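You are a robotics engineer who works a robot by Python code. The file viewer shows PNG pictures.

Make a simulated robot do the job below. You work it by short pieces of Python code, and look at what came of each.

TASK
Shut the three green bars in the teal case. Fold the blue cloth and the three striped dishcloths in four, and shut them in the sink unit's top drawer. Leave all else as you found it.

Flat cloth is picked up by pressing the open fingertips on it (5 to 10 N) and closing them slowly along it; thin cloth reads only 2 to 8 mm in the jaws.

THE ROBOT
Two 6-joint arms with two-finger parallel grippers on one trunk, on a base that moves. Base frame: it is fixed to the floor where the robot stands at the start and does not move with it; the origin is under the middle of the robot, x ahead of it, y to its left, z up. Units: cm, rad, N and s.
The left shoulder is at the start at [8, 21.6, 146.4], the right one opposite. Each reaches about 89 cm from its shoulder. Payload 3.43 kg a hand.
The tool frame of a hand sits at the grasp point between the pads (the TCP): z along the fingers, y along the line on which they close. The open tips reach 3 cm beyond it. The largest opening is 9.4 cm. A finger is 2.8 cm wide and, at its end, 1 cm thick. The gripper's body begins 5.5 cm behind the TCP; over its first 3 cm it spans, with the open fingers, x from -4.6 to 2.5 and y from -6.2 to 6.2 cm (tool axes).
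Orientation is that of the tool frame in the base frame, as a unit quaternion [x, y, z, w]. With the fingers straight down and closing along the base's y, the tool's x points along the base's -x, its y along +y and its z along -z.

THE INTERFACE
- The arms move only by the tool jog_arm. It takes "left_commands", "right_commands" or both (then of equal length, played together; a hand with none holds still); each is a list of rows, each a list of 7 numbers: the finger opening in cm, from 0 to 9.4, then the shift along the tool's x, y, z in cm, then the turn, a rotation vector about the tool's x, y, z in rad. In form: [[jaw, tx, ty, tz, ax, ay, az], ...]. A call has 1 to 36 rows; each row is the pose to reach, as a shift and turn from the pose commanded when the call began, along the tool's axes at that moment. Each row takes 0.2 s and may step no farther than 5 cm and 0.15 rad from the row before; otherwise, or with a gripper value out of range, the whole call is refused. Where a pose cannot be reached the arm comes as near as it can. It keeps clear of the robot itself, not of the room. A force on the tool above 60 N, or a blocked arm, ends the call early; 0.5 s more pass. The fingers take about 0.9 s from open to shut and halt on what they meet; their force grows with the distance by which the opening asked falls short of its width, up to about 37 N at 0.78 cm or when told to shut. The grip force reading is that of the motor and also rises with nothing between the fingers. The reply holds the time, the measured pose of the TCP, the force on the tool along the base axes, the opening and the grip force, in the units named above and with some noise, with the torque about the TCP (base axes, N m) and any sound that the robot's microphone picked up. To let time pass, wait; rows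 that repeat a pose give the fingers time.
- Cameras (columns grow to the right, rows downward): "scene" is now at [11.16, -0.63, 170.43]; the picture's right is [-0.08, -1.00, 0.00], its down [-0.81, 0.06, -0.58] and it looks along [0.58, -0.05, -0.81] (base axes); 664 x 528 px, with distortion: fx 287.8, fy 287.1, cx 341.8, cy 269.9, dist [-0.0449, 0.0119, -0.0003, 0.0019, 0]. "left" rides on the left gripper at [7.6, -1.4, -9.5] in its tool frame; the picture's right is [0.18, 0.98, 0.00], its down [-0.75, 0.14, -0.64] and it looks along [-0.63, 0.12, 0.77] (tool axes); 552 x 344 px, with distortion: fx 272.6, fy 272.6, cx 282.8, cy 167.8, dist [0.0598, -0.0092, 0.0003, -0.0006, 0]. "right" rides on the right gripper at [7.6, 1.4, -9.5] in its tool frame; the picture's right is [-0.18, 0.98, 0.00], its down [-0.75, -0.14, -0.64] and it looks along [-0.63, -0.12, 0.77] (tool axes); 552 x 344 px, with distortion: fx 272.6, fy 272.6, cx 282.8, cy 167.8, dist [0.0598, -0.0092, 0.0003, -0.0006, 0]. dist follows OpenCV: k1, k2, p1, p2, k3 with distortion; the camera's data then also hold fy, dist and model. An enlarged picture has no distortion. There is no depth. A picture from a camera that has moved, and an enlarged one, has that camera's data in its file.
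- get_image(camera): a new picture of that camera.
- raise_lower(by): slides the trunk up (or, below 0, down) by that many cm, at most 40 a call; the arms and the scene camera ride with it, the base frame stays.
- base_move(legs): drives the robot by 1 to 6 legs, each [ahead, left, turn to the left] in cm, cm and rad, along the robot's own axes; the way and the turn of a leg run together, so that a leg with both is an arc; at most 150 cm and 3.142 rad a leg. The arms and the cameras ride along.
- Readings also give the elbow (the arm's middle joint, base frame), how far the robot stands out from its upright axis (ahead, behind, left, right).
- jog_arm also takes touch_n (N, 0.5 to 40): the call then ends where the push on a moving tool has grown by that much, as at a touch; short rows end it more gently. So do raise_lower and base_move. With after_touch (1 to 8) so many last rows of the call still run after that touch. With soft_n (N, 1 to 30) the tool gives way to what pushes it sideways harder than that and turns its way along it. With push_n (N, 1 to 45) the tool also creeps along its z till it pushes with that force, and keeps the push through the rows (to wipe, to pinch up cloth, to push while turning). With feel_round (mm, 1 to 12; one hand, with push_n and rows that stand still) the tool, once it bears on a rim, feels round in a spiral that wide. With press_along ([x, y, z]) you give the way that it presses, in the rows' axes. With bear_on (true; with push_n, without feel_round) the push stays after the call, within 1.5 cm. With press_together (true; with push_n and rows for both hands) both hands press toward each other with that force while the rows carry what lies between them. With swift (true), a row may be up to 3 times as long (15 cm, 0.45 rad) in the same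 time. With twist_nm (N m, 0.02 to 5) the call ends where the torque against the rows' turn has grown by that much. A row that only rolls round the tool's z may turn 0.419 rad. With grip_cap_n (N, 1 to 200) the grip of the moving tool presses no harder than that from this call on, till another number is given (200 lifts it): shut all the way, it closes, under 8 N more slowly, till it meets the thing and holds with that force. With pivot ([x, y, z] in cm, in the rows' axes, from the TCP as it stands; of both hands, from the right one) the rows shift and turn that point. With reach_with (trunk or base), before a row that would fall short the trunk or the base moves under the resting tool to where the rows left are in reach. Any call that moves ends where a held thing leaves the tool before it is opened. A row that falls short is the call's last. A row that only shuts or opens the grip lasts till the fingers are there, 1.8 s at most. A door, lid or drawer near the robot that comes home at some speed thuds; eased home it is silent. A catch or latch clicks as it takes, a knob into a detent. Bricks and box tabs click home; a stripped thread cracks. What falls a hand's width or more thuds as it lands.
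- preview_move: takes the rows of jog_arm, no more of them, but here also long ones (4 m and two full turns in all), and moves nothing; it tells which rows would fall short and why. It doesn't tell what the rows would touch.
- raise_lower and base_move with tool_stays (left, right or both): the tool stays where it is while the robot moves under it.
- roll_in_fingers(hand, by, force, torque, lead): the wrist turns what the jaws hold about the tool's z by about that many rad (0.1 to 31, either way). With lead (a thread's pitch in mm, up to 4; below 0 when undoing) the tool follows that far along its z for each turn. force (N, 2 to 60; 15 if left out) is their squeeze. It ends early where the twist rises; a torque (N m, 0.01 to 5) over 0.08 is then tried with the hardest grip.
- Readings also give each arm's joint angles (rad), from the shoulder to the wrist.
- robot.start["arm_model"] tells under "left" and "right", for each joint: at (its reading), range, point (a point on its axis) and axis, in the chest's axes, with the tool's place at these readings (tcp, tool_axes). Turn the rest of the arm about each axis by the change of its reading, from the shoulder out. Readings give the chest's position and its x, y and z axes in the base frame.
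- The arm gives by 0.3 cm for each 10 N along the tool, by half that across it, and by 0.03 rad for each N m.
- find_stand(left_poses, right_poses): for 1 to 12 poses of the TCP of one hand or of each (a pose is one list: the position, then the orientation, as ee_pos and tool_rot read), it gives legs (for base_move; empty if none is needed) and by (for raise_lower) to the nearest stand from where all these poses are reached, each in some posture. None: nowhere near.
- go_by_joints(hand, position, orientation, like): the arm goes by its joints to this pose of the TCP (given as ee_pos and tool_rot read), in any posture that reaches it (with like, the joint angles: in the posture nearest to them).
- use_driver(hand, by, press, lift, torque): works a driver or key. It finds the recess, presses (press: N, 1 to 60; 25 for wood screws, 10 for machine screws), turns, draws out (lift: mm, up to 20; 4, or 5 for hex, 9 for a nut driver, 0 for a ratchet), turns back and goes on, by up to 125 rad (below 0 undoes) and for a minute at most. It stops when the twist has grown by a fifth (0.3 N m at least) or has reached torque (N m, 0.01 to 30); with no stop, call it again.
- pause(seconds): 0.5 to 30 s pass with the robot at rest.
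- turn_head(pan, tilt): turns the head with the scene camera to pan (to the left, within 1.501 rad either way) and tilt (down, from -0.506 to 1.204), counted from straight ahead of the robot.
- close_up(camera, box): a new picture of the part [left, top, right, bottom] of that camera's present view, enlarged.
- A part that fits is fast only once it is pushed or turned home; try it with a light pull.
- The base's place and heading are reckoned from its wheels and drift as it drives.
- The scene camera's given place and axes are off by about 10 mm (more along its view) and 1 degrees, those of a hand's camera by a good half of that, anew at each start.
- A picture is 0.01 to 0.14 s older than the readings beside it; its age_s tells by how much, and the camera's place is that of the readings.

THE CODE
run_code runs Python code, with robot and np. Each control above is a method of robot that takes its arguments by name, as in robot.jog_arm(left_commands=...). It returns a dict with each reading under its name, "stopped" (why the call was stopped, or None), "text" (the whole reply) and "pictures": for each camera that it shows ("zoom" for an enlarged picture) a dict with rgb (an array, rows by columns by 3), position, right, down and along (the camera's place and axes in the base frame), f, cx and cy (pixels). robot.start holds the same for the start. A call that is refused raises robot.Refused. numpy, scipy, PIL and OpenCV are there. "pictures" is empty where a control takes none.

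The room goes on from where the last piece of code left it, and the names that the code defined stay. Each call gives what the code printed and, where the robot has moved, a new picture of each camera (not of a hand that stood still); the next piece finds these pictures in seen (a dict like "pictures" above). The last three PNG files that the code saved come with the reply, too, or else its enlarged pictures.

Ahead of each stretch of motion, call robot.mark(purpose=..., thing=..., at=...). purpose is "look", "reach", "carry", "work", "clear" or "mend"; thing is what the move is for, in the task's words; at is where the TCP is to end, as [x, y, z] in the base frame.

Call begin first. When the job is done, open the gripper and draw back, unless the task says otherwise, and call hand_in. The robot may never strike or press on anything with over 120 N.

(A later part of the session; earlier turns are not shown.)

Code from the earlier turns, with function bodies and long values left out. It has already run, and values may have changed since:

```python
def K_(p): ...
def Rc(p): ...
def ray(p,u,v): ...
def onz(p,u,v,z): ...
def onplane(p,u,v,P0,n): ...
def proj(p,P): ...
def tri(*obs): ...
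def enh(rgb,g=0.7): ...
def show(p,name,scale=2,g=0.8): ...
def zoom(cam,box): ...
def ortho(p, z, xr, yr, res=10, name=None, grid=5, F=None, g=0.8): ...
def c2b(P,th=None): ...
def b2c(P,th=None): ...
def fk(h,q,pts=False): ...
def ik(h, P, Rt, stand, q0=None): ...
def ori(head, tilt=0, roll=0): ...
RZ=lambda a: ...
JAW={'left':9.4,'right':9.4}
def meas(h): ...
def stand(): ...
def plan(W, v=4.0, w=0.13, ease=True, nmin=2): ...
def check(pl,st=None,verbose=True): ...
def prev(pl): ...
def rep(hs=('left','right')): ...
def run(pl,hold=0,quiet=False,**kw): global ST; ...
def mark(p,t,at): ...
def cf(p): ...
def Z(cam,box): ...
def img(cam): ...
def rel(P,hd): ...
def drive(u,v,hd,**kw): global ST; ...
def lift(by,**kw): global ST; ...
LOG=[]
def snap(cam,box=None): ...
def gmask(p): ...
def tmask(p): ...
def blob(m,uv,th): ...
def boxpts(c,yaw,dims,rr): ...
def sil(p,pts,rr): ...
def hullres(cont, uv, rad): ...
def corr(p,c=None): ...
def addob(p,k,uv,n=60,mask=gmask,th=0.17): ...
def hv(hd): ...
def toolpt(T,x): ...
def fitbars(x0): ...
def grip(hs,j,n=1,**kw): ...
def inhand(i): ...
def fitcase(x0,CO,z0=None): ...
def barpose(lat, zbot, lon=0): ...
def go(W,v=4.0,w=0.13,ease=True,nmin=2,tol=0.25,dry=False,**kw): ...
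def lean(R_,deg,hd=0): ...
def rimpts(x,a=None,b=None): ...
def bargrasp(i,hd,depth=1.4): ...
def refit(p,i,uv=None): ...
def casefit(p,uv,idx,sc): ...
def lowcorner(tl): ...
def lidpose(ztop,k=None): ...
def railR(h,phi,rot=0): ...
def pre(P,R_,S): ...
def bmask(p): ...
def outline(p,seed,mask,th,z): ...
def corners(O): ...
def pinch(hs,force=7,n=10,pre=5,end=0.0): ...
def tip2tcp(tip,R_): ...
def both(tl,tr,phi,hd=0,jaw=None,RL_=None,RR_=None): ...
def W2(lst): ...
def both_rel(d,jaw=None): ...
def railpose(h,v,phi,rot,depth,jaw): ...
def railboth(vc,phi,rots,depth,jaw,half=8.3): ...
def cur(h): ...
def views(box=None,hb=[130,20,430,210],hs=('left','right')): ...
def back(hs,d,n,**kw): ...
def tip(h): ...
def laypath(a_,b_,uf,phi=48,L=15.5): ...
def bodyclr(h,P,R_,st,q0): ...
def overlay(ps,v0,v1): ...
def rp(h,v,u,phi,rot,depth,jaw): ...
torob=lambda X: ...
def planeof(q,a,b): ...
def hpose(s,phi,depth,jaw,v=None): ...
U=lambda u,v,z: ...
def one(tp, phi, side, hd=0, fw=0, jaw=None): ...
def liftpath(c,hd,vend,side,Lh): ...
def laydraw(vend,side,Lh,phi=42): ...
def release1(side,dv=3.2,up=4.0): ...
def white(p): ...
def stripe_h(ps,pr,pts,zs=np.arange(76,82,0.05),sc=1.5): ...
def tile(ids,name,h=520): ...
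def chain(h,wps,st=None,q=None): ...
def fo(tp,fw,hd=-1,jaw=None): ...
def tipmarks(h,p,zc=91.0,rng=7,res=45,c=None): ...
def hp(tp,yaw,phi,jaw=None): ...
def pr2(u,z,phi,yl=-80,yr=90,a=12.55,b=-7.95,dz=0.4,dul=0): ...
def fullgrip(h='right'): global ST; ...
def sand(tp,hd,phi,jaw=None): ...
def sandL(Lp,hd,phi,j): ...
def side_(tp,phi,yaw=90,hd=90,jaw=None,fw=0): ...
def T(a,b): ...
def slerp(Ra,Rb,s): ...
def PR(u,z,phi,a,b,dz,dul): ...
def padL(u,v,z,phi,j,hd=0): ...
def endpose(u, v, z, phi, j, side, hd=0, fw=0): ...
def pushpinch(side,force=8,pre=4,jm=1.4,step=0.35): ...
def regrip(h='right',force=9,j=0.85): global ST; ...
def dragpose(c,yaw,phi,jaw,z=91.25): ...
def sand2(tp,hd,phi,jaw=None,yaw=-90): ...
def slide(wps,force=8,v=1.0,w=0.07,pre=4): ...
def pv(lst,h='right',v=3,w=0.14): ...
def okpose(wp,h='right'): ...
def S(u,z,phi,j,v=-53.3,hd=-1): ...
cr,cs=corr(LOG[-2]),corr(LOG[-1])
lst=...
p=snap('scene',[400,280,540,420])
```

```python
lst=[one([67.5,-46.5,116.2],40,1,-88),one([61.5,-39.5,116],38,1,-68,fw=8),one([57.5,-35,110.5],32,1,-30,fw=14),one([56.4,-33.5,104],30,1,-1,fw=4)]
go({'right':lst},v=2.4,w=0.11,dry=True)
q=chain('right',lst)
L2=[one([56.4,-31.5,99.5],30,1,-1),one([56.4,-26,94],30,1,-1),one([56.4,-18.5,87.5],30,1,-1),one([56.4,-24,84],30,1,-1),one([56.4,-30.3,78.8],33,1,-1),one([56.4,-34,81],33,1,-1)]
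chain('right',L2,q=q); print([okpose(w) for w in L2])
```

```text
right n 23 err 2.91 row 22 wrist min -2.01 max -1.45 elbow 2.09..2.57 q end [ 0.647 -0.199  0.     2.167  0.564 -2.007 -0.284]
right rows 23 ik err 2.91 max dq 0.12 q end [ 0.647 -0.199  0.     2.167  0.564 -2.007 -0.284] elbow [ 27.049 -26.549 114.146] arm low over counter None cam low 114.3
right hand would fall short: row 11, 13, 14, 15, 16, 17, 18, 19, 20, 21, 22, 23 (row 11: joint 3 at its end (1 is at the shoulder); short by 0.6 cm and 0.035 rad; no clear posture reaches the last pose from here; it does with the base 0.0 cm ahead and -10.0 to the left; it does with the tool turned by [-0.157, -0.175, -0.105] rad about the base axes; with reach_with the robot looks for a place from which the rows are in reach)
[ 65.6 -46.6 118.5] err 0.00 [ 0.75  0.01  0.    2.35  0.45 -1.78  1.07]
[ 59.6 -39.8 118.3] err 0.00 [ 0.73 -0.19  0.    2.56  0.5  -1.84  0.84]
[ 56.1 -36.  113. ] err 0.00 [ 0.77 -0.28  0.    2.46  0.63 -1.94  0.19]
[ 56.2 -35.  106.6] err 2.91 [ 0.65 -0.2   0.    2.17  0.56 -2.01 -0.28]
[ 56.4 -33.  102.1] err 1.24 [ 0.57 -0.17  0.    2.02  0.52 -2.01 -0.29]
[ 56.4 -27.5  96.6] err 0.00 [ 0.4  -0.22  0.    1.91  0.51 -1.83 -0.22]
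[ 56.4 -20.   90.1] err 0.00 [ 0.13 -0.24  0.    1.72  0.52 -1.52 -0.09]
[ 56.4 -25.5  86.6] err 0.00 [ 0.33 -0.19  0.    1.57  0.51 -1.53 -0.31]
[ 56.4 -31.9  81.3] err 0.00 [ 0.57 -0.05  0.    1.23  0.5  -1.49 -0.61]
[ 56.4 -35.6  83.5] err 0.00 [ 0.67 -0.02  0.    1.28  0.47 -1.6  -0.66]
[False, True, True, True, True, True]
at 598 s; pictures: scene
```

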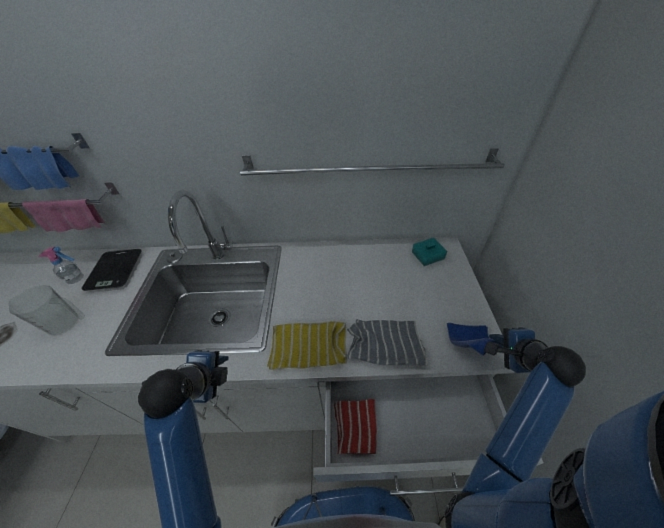

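```python
st=stand()
for u in (56.4,57.5):
  for phi in (10,18,25,32,40):
    out=[]
    for fw in (0,4,8):
        wp=one([u,-33,101.6],phi,1,-1,fw=fw); q=np.array([0.55,-0.18,0,2.05,0.5,-1.95,-0.28])
        for _ in range(2): q,e,pp=ik('right',wp[0],wp[1],st,q)
        out.append('%.2f/%.1f/%.1f'%(q[5],e,33*np.sin(q[0])*np.sin(-q[1])))
    print(u,phi,out)
print(robot.start['arm_model']['right'] if 0 else '')
```

```text
56.4 10 ['-2.01/1.0/2.4', '-2.00/0.0/2.7', '-1.92/0.0/3.4']
56.4 18 ['-2.01/1.6/2.9', '-2.01/0.5/3.2', '-1.97/0.0/3.8']
56.4 25 ['-2.01/2.2/3.2', '-2.01/1.1/3.6', '-2.01/0.1/3.9']
56.4 32 ['-2.01/2.9/3.3', '-2.01/1.8/3.7', '-2.01/0.8/4.1']
56.4 40 ['-2.01/3.6/3.2', '-2.01/2.6/3.6', '-2.01/1.6/4.1']
57.5 10 ['-2.01/1.1/2.0', '-2.00/0.0/2.2', '-1.92/0.0/2.9']
57.5 18 ['-2.01/1.6/2.4', '-2.01/0.5/2.7', '-1.97/0.0/3.3']
57.5 25 ['-2.01/2.1/2.6', '-2.01/1.0/2.9', '-2.00/0.0/3.3']
57.5 32 ['-2.01/2.7/2.7', '-2.01/1.6/3.0', '-2.01/0.6/3.4']
57.5 40 ['-2.01/3.4/2.5', '-2.01/2.4/2.9', '-2.01/1.3/3.3']
at 598 s; pictures: none, as the robot has not moved
```

```python
lst=[one([67.8,-46.5,116],40,1,-88),one([62.5,-39.5,115.3],38,1,-72,fw=5),one([58.8,-35,110],32,1,-42,fw=8),one([57.5,-33.2,103],24,1,-14,fw=5)]
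go({'right':lst},v=2.4,w=0.11,dry=True)
mark('carry','blue cloth',lst[-1][0])
go({'right':lst},v=2.4,w=0.11)
p=snap('right'); show(p,'right',1.6)
p=snap('scene',[340,340,520,490]); show(p,'a',1.5)
p=snap('left',[0,120,200,260]); show(p,'left',1.6)
```

```text
right n 21 err 0.00 row 19 wrist min -2.00 max -1.45 elbow 2.09..2.53 q end [ 0.587 -0.197  0.     2.21   0.472 -1.999 -0.06 ]
right rows 21 ik err 0.00 max dq 0.11 q end [ 0.587 -0.197  0.     2.21   0.472 -1.999 -0.06 ] elbow [ 27.008 -26.771 114.139] arm low over counter None cam low 113.8
every row is in reach
right P [ 57.068 -34.376 105.75 ] z [ 0.178  0.374 -0.91 ] F [-2.755  1.835  1.4  ] open 0.74 grip 8.7 q [ 0.586 -0.19   0.     2.206  0.471 -2.005 -0.051]
stand [ 20.722  -7.472   0.062 150.39 ] stopped: None t 602.9 []
at 604 s; pictures: scene, right, right.png, a.png, left.png
```

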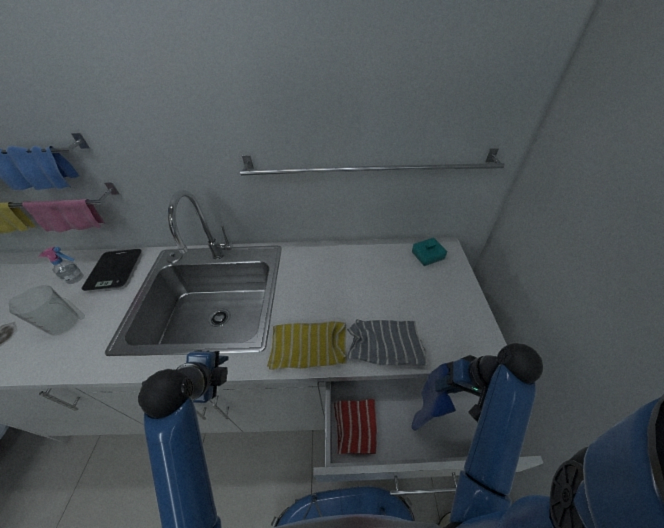

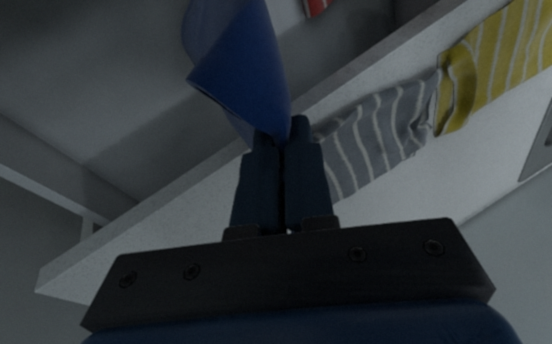

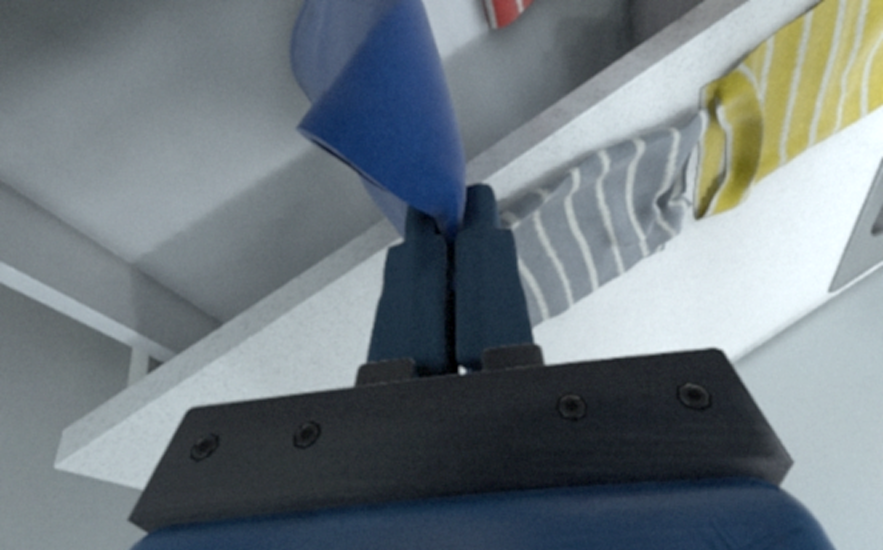

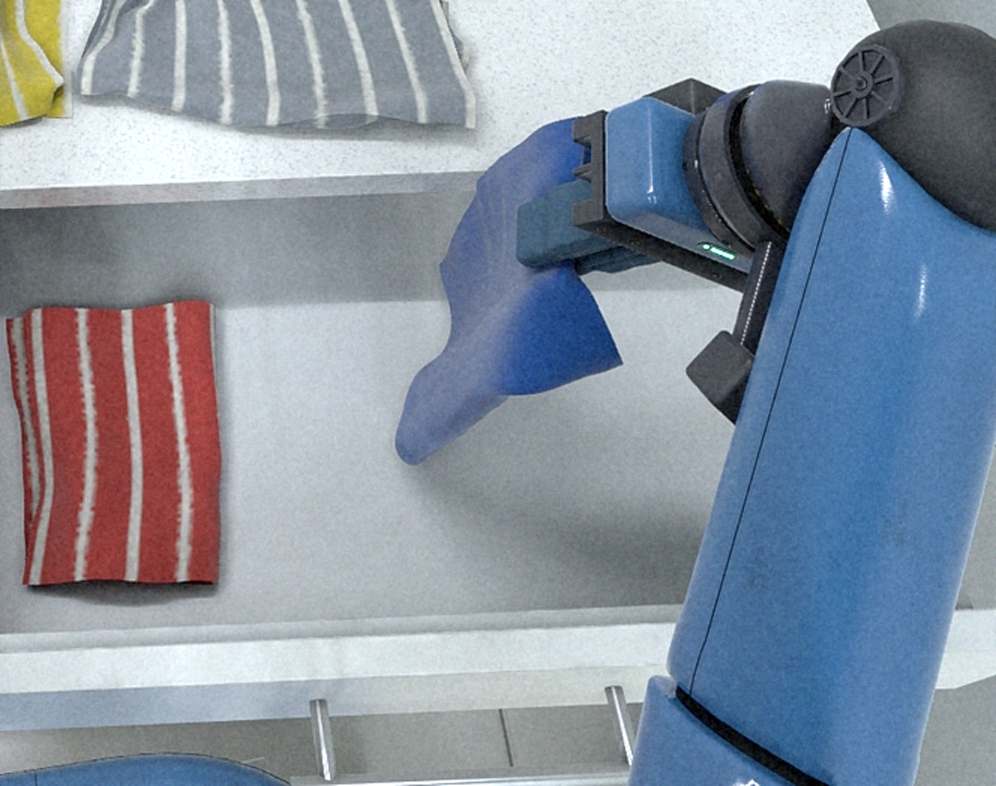

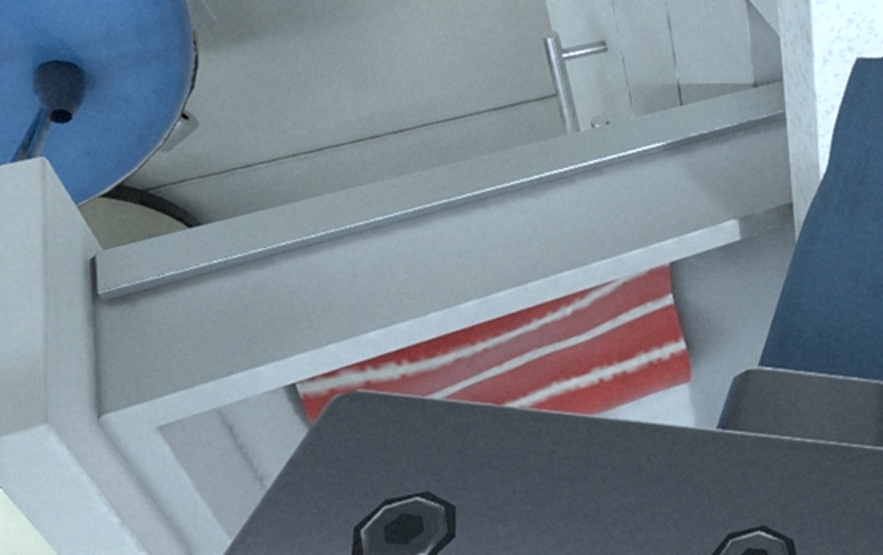

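```python
cr,cs=corr(LOG[-3]),corr(LOG[-2])
for n,px in dict(near=(412,464),n2=(397,440),n3=(412,380),mid=(448,345),m2=(450,305),far=(441,263)).items():
    print(n,[np.round(onz(cs,px[0]/1.5,px[1]/1.5,z),1) for z in (78,79.5)])
print('top corner',tri((cs,622/1.5,365/1.5),(cr,298/1.6,128/1.6)))
print('red',[np.round(onz(cs,x/1.5,y/1.5,77),1) for x,y in [(212,303),(219,583)]])
p=snap('scene',[395,355,475,440]); show(p,'a',1.7,0.6)
p=snap('right',[150,0,350,150]); show(p,'right',1.7,0.6)
```

```text
near [array([ 53.9, -30.4,  78. ]), array([ 53.5, -30. ,  79.5])]
n2 [array([ 55.2, -29.8,  78. ]), array([ 54.9, -29.4,  79.5])]
n3 [array([ 58.5, -31.4,  78. ]), array([ 58.1, -31.1,  79.5])]
mid [array([ 60.4, -34.2,  78. ]), array([ 60. , -33.8,  79.5])]
m2 [array([ 62.8, -34.9,  78. ]), array([ 62.4, -34.5,  79.5])]
far [array([ 65.5, -35. ,  78. ]), array([ 65. , -34.6,  79.5])]
top corner (array([ 52.119, -35.65 , 102.115]), [0.03, 0.03])
red [array([ 64.2, -19.6,  77. ]), array([ 48.6, -18. ,  77. ])]
at 605 s; pictures: a.png, right.png
```

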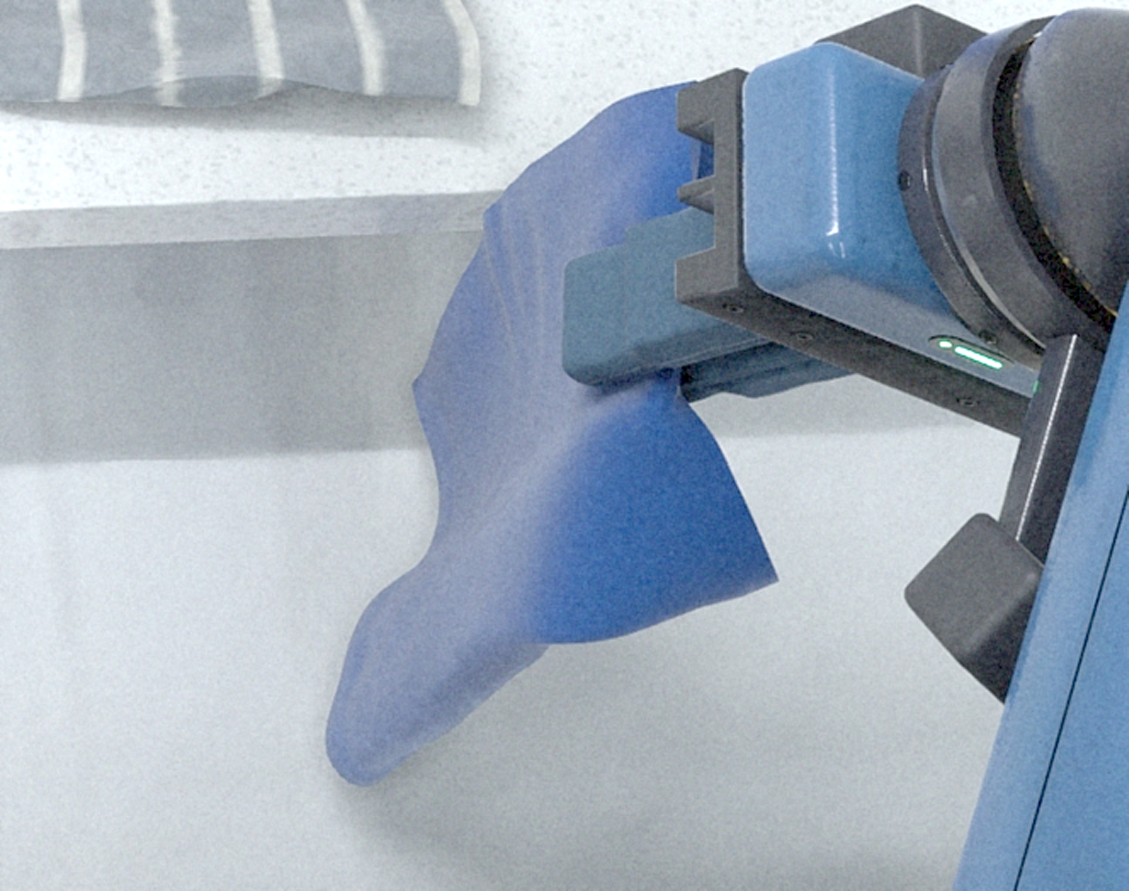

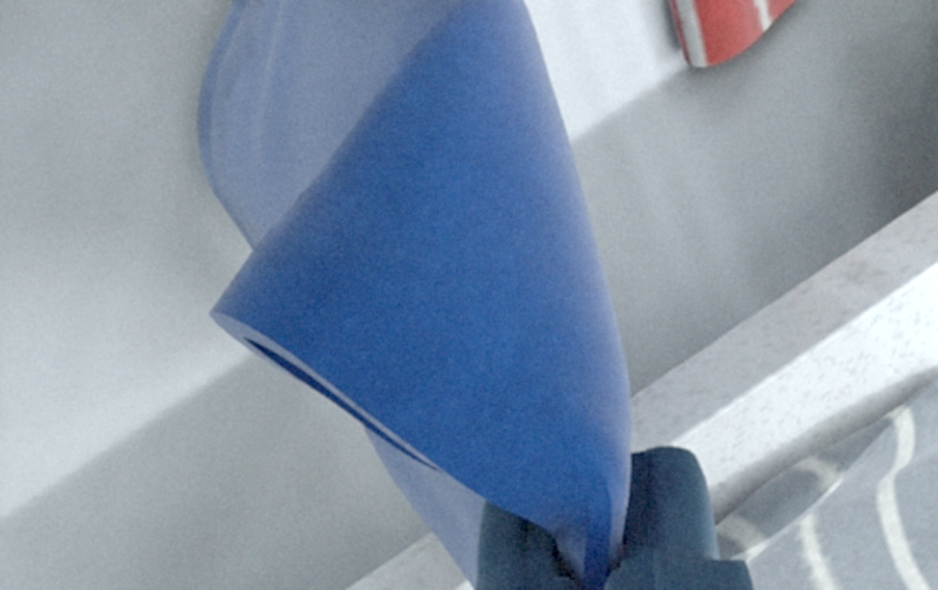

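```python
lst=[one([57.0,-34.0,101.4],12,1,-3,fw=5),one([56.7,-31.6,98.8],16,1,2,fw=4),one([56.5,-27,94.9],22,1,2,fw=2),one([56.4,-22.5,91.4],26,1,0),one([56.4,-18.6,88.5],28,1,-1)]
go({'right':lst},v=1.8,w=0.08,dry=True)
mark('work','blue cloth',lst[-1][0])
go({'right':lst},v=1.8,w=0.08)
p=snap('right'); show(p,'right',1.6,0.7)
p=snap('scene',[335,360,475,475]); show(p,'a',1.6,0.7)
```

```text
right n 17 err 0.00 row 16 wrist min -2.00 max -1.54 elbow 1.77..2.23 q end [ 0.105 -0.249  0.     1.774  0.489 -1.543 -0.044]
right rows 17 ik err 0.00 max dq 0.07 q end [ 0.105 -0.249  0.     1.774  0.489 -1.543 -0.044] elbow [ 24.684 -28.274 114.367] arm low over counter None cam low 99.5
every row is in reach
right P [ 56.457 -19.98   91.25 ] z [-0.     0.47  -0.883] F [-1.189  1.496  0.9  ] open 0.71 grip 8.5 q [ 0.103 -0.243  0.     1.773  0.487 -1.555 -0.035]
stand [ 20.713  -7.461   0.062 150.39 ] stopped: None t 608.5 []
at 608 s; pictures: scene, right, right.png, a.png
```

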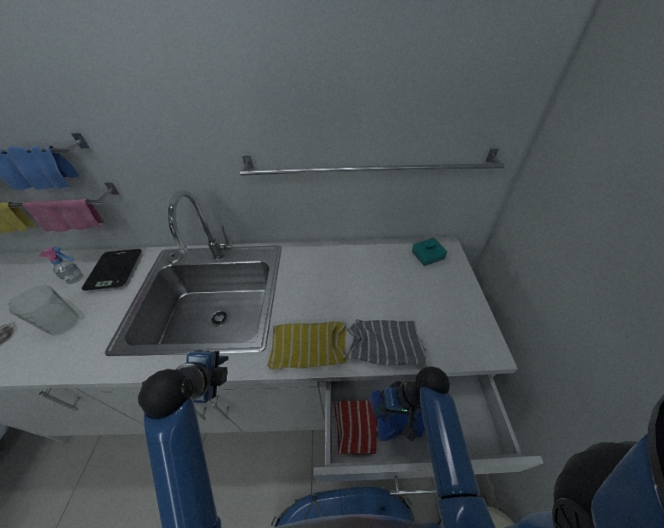

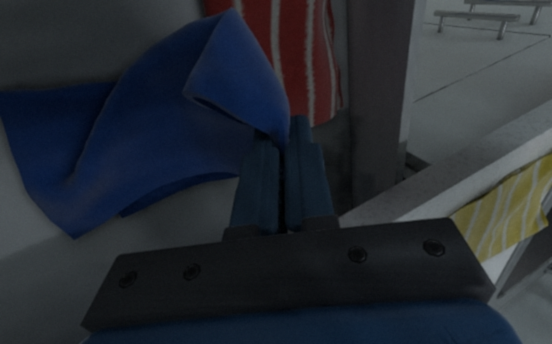

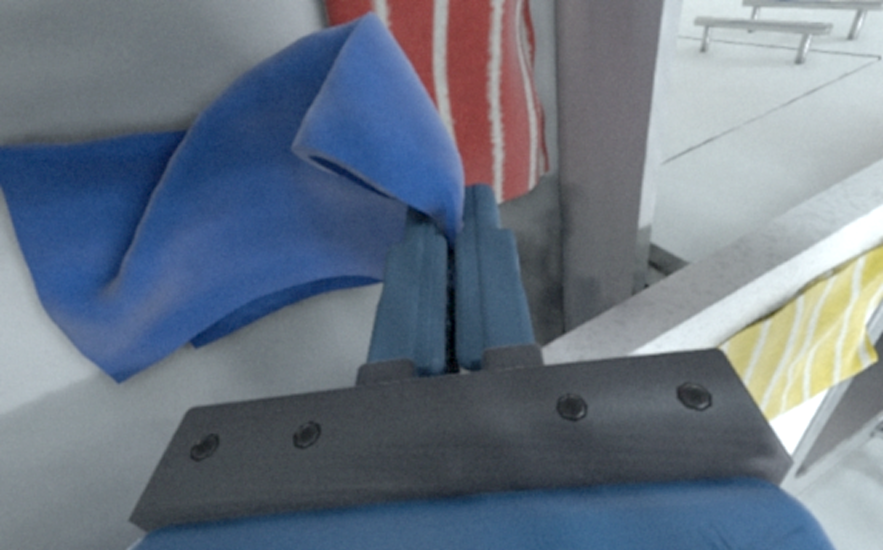

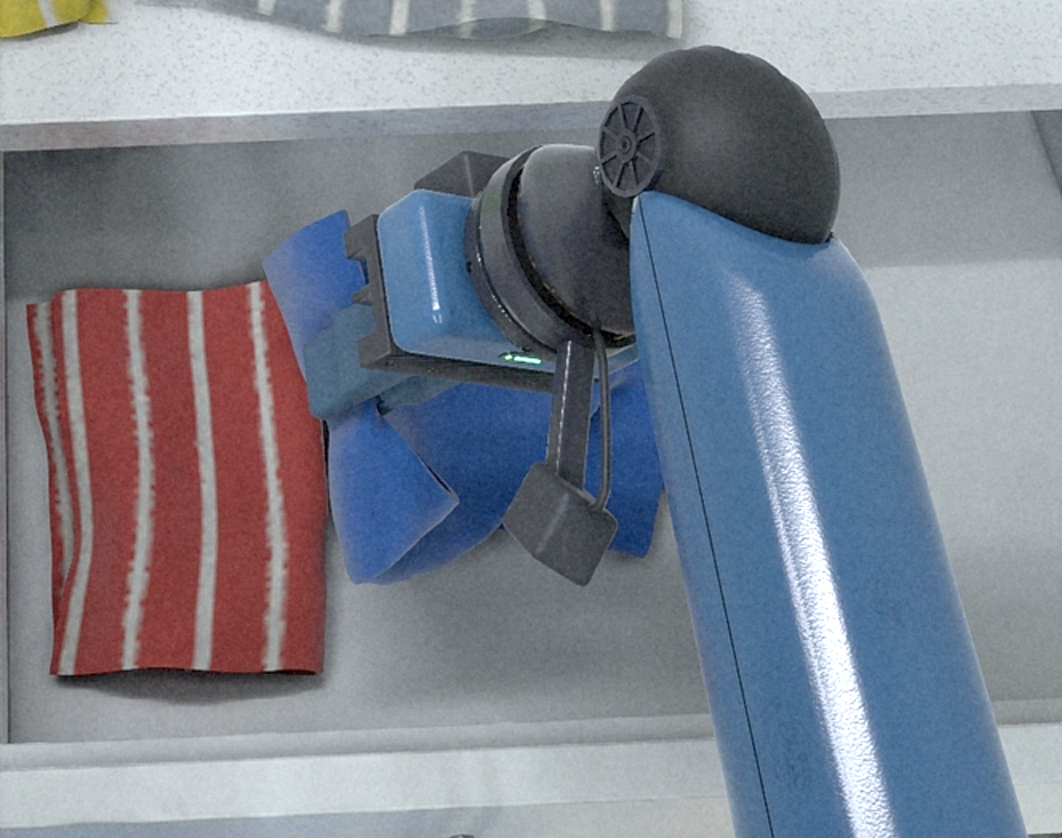

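```python
p=snap('right',[0,40,260,260]); show(p,'right',1.9,0.55)
im=ortho(corr(LOG[-3]),76.8,(48,72),(-40,-14),res=32,name='a',grid=2,g=0.55)
```

```text
at 608 s; pictures: right.png, a.png
```

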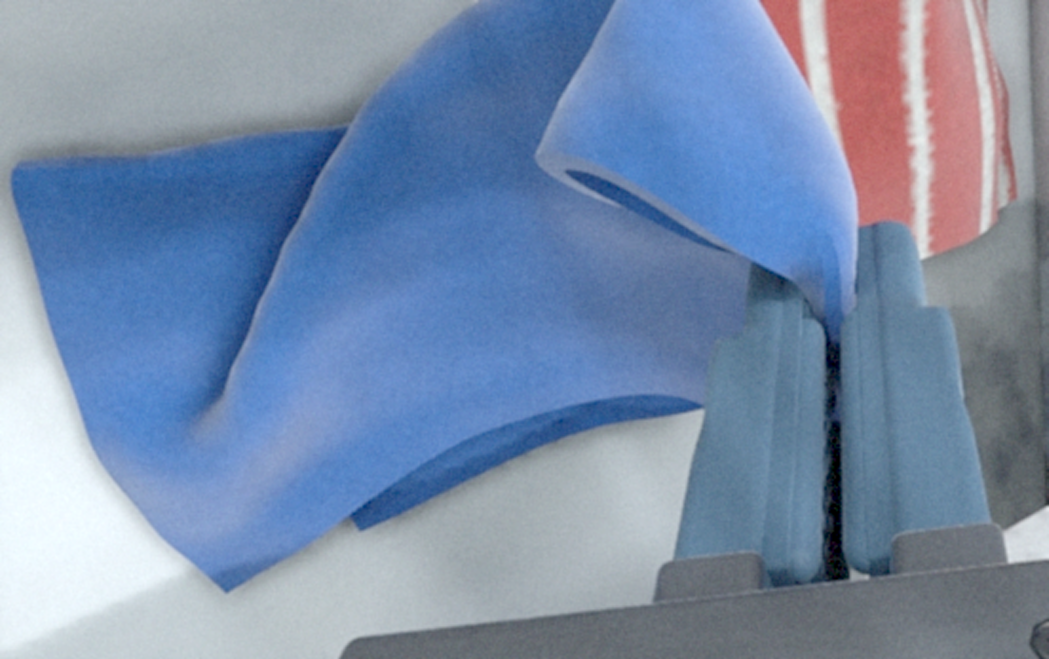

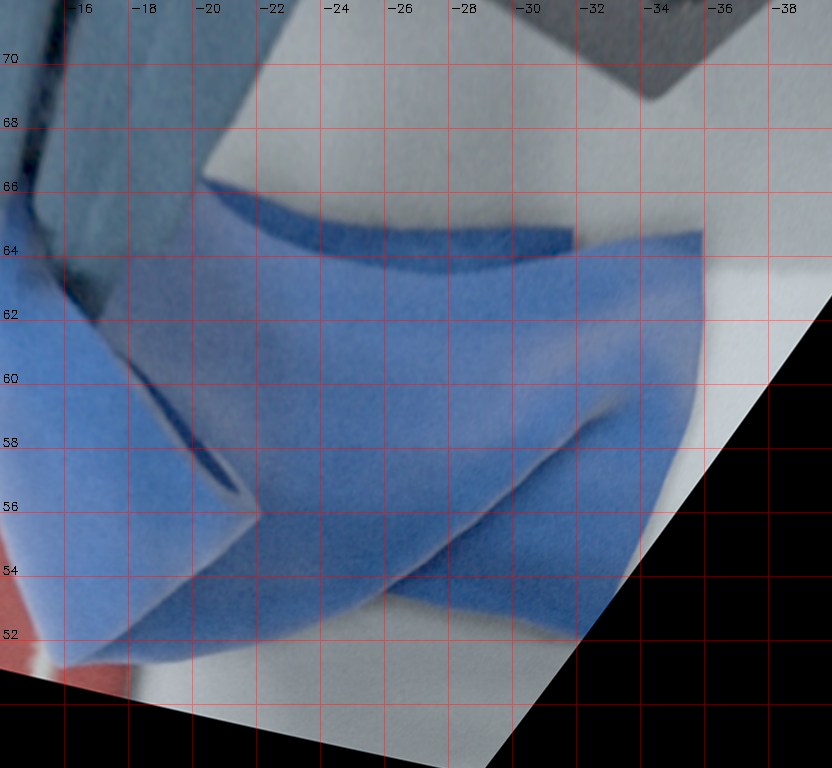

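```python
lst=[one([56.4,-22,94],22,1,0),one([56.4,-27,100.5],5,1,2,fw=3),one([56.2,-31,103.4],18,-1,3,fw=4)]
go({'right':lst},v=2.2,w=0.1,dry=True)
mark('mend','blue cloth',lst[-1][0])
go({'right':lst},v=2.2,w=0.1)
p=snap('right'); show(p,'right',1.6,0.6)
p=snap('scene',[370,345,480,455]); show(p,'a',1.5,0.6)
```

```text
right n 13 err 0.00 row 12 wrist min -2.00 max -1.56 elbow 1.79..2.30 q end [-0.128 -0.247  0.     2.296 -0.353 -1.997 -0.029]
right rows 13 ik err 0.00 max dq 0.11 q end [-0.128 -0.247  0.     2.296 -0.353 -1.997 -0.029] elbow [ 24.833 -29.486 114.357] arm low over counter None cam low 100.0
every row is in reach
right P [ 56.119 -30.114 106.3  ] z [ 0.077 -0.302 -0.95 ] F [-2.244  0.544 -0.7  ] open 0.74 grip 9.3 q [-0.124 -0.237  0.     2.292 -0.353 -2.007 -0.033]
stand [ 20.712  -7.471   0.062 150.39 ] stopped: None t 611.5 []
at 612 s; pictures: scene, right, right.png, a.png
```

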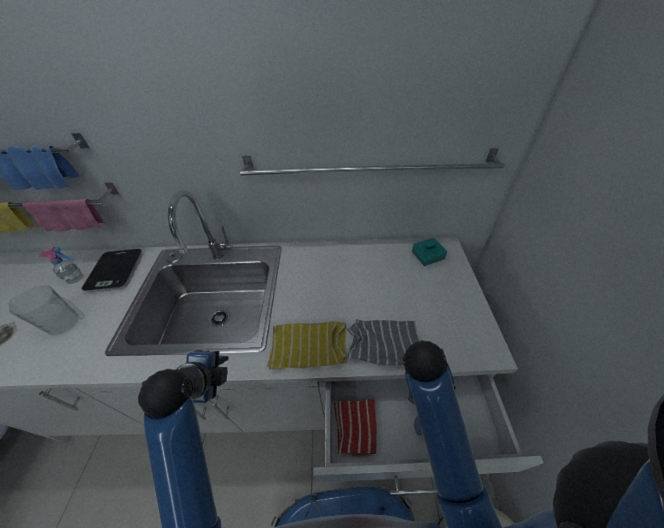

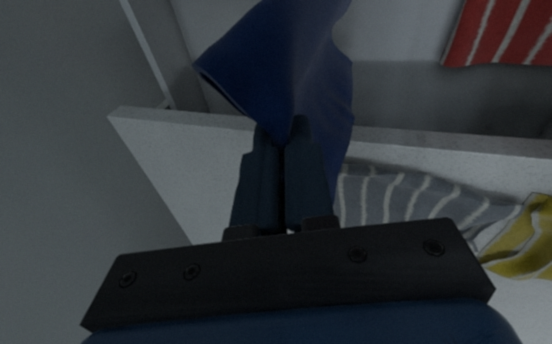

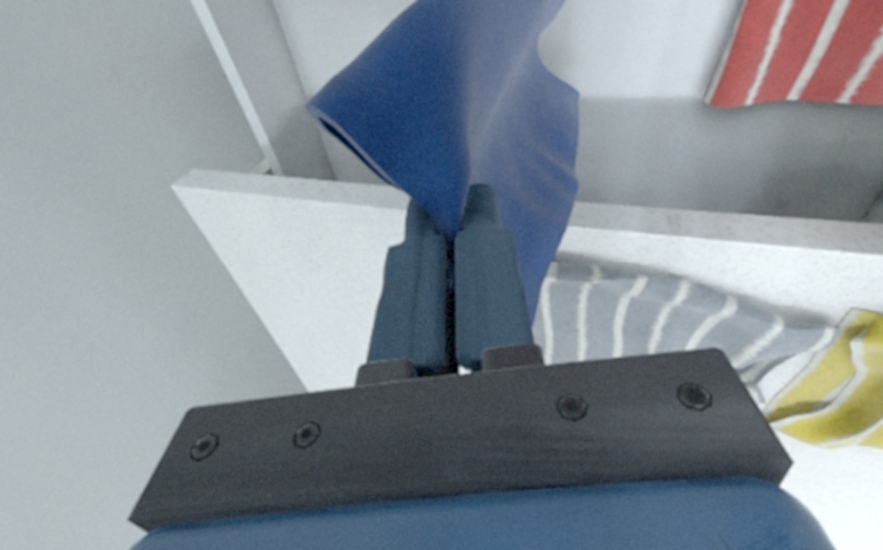

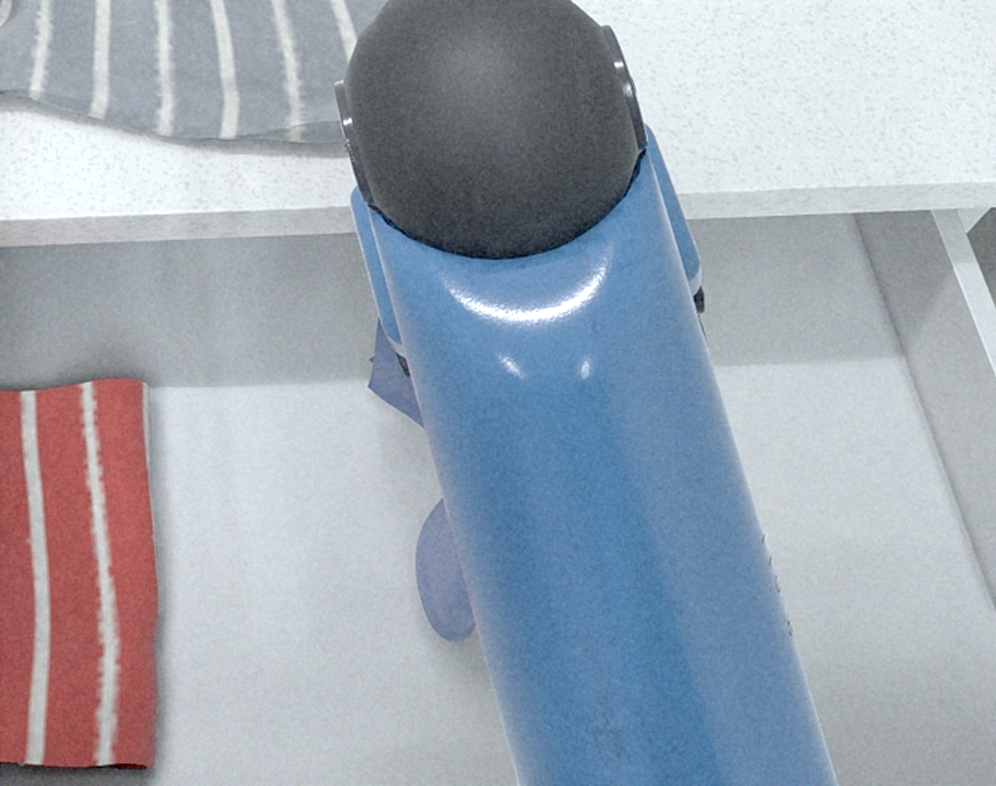

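```python
cr,cs=corr(LOG[-2]),corr(LOG[-1])
X,e=tri((cs,370/1.5,386/1.5),(cr,579/1.6,94/1.6)); print(X,e)
zt=103.4-(X[2]-76.4); print('touch at',zt)
zt=float(np.clip(zt,100,102))
lst=[one([56.0,-34,zt+0.2],22,-1,2,fw=3),one([56.0,-41,zt-1.4],26,-1,0,fw=1),one([56.0,-47.5,zt-3.4],28,-1,-1),one([56.0,-52,zt-5.6],28,-1,-1)]
go({'right':lst},v=2.0,w=0.08,dry=True)
mark('work','blue cloth',lst[-1][0])
go({'right':lst},v=2.0,w=0.08)
p=snap('right'); show(p,'right',1.6,0.6)
p=snap('scene',[400,350,540,470]); show(p,'a',1.5,0.6)
```

```text
[ 61.195 -28.702  82.731] [0.42, 0.42]
touch at 97.0691460956311
right n 14 err 0.00 row 1 wrist min -1.99 max -1.51 elbow 1.90..2.28 q end [ 0.506 -0.183  0.     1.902 -0.443 -1.51  -0.447]
right rows 14 ik err 0.00 max dq 0.07 q end [ 0.506 -0.183  0.     1.902 -0.443 -1.51  -0.447] elbow [ 27.348 -27.239 114.094] arm low over counter None cam low 105.4
every row is in reach
right P [ 56.009 -50.642  97.03 ] z [-0.004 -0.469 -0.883] F [-1.887  0.894 -2.   ] open 0.74 grip 10.0 q [ 0.51  -0.185  0.     1.906 -0.44  -1.504 -0.452]
stand [ 20.72   -7.482   0.062 150.39 ] stopped: None t 616.8 []
at 617 s; pictures: scene, right, right.png, a.png
```

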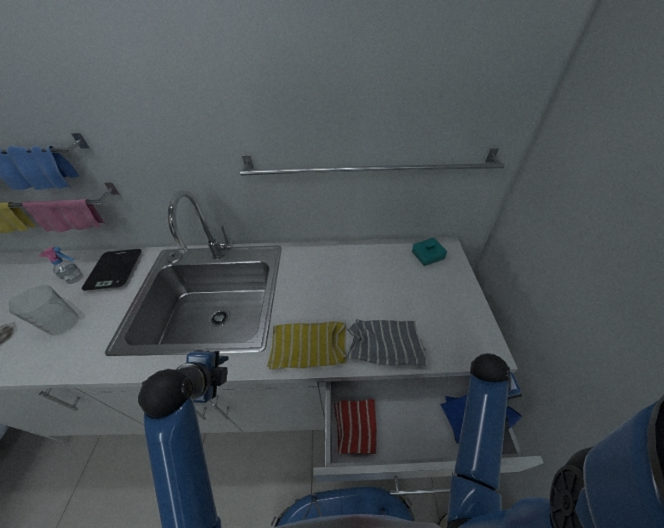

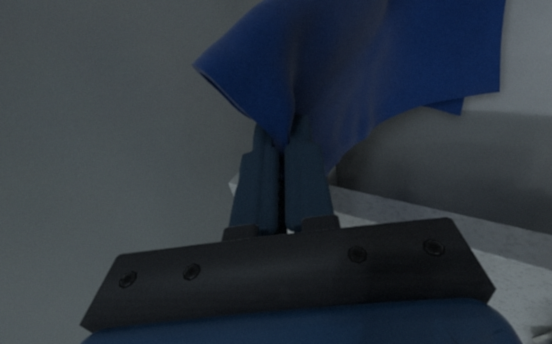

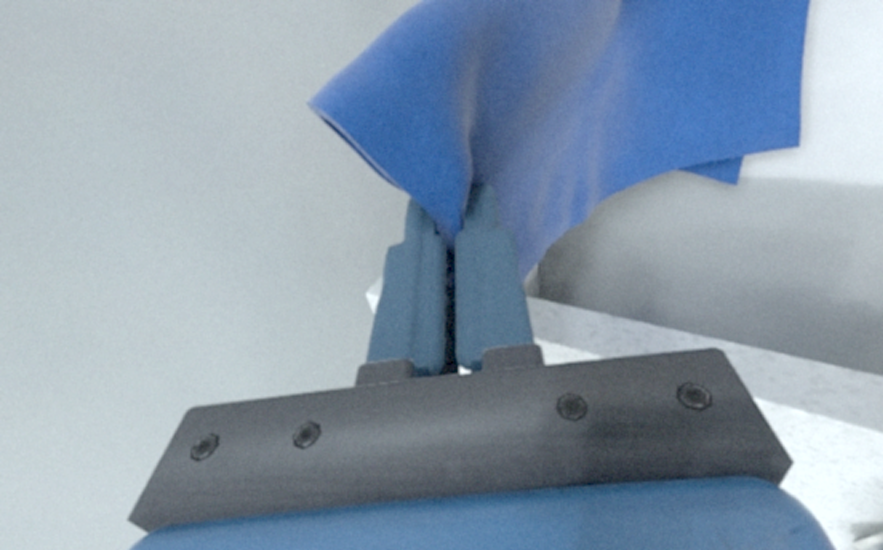

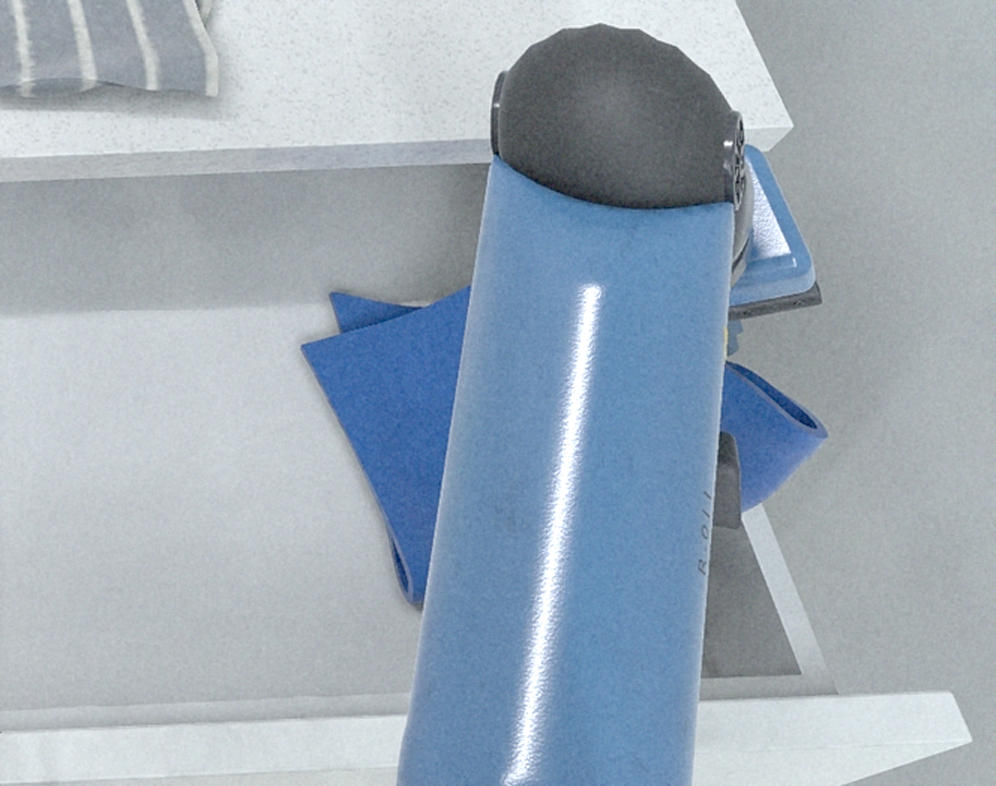

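```python
cr,cs=corr(LOG[-2]),corr(LOG[-1])
print('upper far',tri((cs,302/1.5,347/1.5),(cr,799/1.6,146/1.6)),np.round(onz(cs,302/1.5,347/1.5,76.9),1))
print('lower far',tri((cs,330/1.5,293/1.5),(cr,736/1.6,184/1.6)),np.round(onz(cs,330/1.5,293/1.5,76.5),1))
print('near',np.round(onz(cs,412/1.5,602/1.5,77),1))
print('topcorner',tri((cs,827/1.5,434/1.5),(cr,308/1.6,104/1.6)))
print('wall',np.round(onz(cs,800/1.5,673/1.5,83.6),1),np.round(onz(cs,745/1.5,515/1.5,83.6),1))
im=ortho(cs,76.8,(44,70),(-62,-34),res=30,name='a',grid=2,g=0.55)
im=ortho(cr,76.8,(44,70),(-62,-34),res=30,name='b',grid=2,g=0.55)
```

```text
upper far (array([ 61.217, -40.739,  77.246]), [0.05, 0.05]) [ 61.4 -40.9  76.9]
lower far (array([ 63.886, -43.084,  76.985]), [0.06, 0.06]) [ 64.1 -43.3  76.5]
near [ 49.7 -42.7  77. ]
topcorner (array([ 50.856, -54.221,  96.938]), [0.13, 0.13])
wall [ 44.9 -56.3  83.6] [ 51.1 -56.7  83.6]
at 617 s; pictures: a.png, b.png
```

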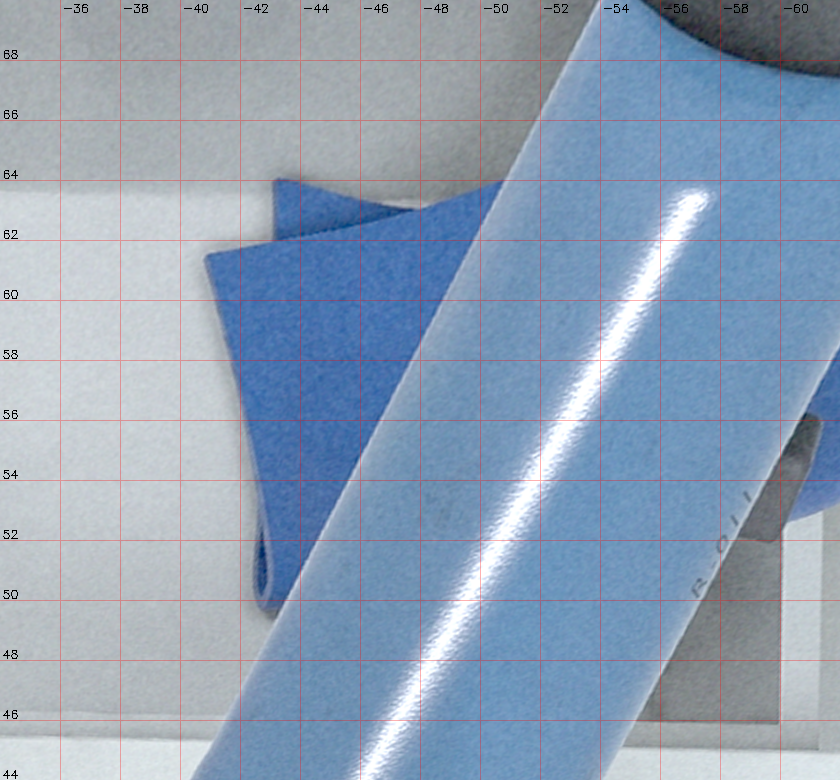

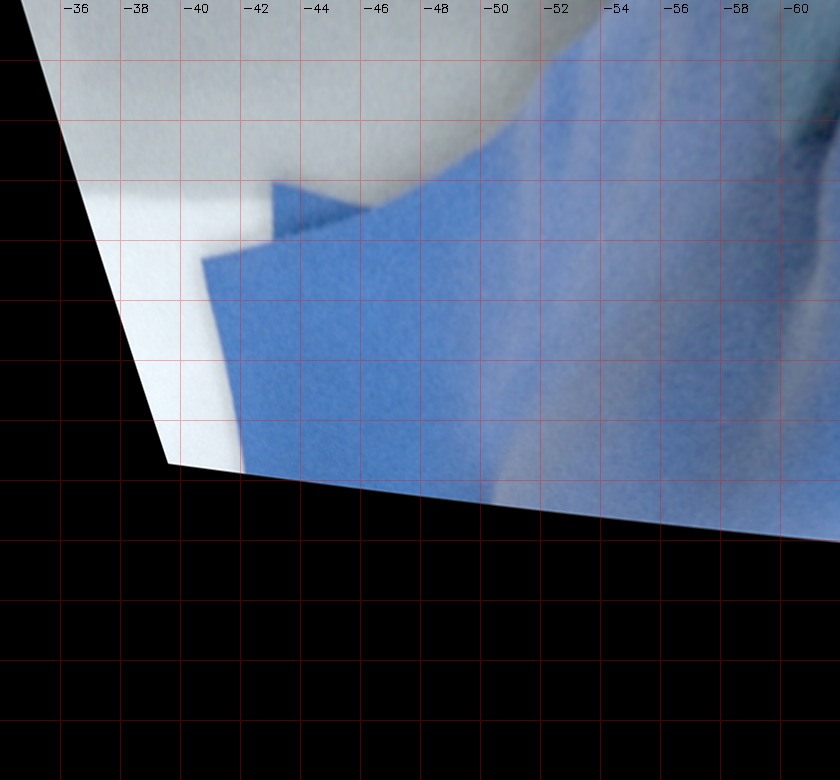

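```python
lst=[one([56.2,-54.3,91],28,-1,-1),one([56.3,-54.8,88.3],26,-1,-1),one([56.4,-52.5,86],25,-1,-1)]
go({'right':lst},v=1.6,w=0.08)
p=snap('right'); show(p,'right',1.6,0.6)
p=snap('scene',[420,370,540,470]); show(p,'a',1.5,0.6)
```

```text
right P [ 56.378 -51.213  88.68 ] z [-0.006 -0.424 -0.905] F [-2.639  0.604 -0.6  ] open 0.74 grip 8.6 q [ 0.55  -0.136  0.     1.611 -0.405 -1.286 -0.396]
stand [ 20.697  -7.438   0.062 150.39 ] stopped: None t 620.1 []
at 620 s; pictures: scene, right, right.png, a.png
```

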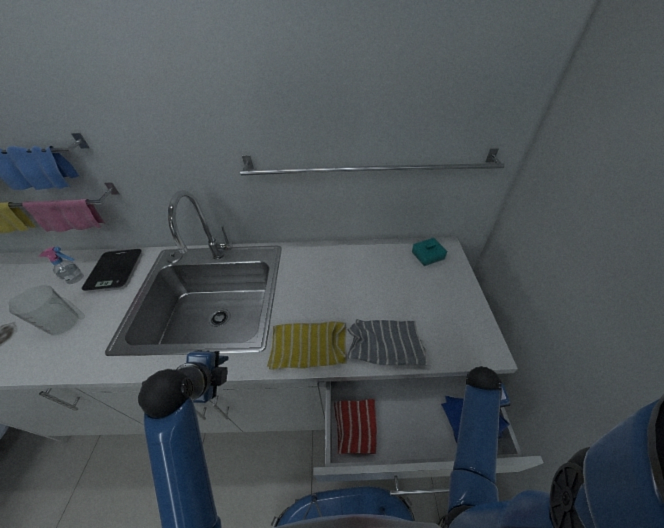

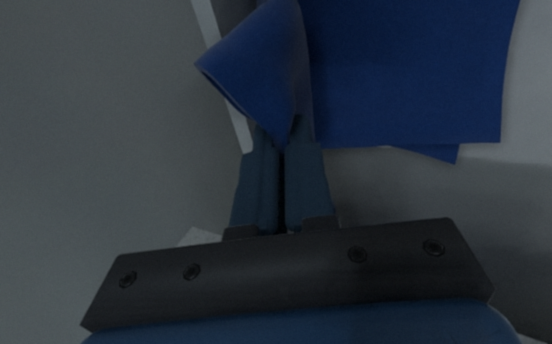

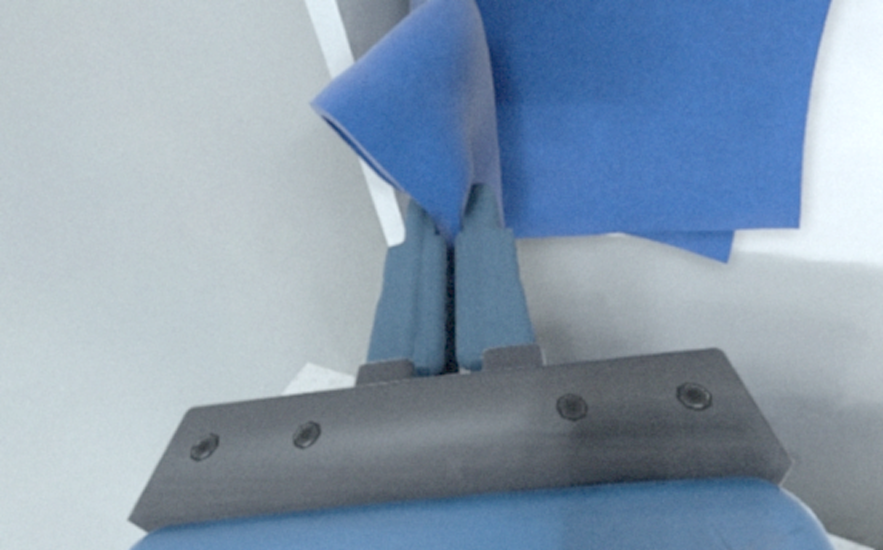

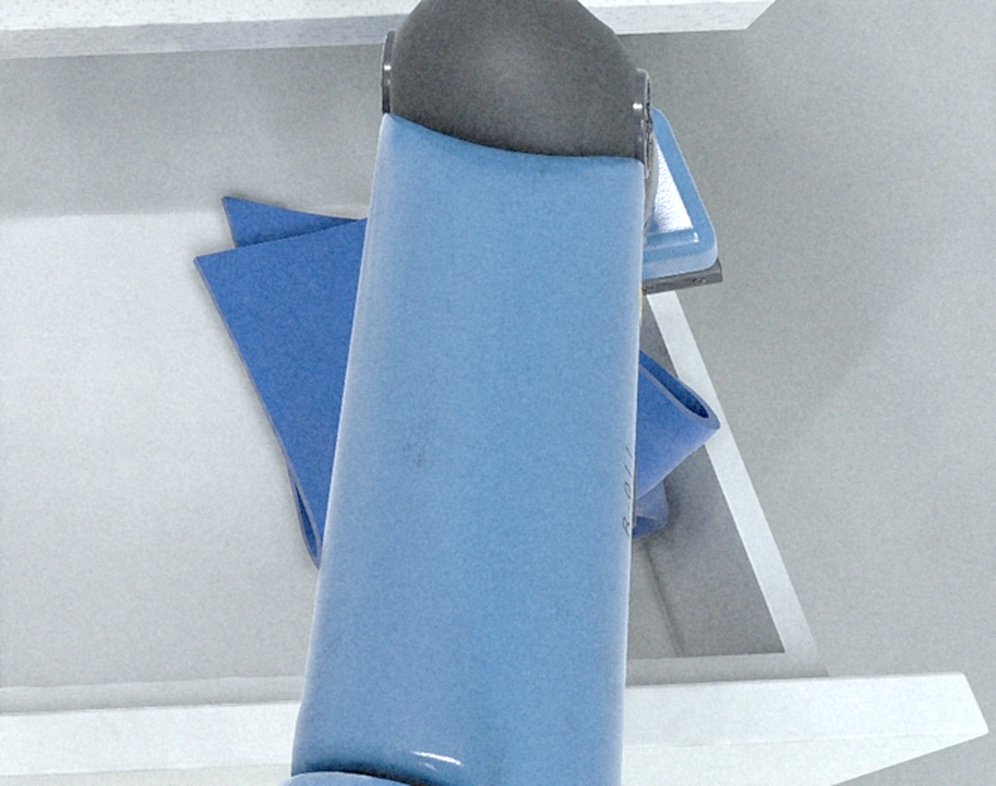

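```python
lst=[one([56.5,-48.6,82.8],30,-1,-1),one([56.5,-45.0,79.0],35,-1,-1)]
go({'right':lst},v=1.5,w=0.08)
p=snap('right'); show(p,'right',1.6,0.6)
p=snap('scene',[420,370,540,470]); show(p,'a',1.5,0.6)
```

```text
right P [ 56.556 -43.26   81.43 ] z [-0.006 -0.572 -0.82 ] F [-1.406 -0.595 -1.2  ] open 0.76 grip 9.7 q [ 0.175 -0.129  0.     1.302 -0.66  -1.189  0.162]
stand [ 20.702  -7.469   0.062 150.39 ] stopped: None t 622.4 []
at 622 s; pictures: scene, right, right.png, a.png
```

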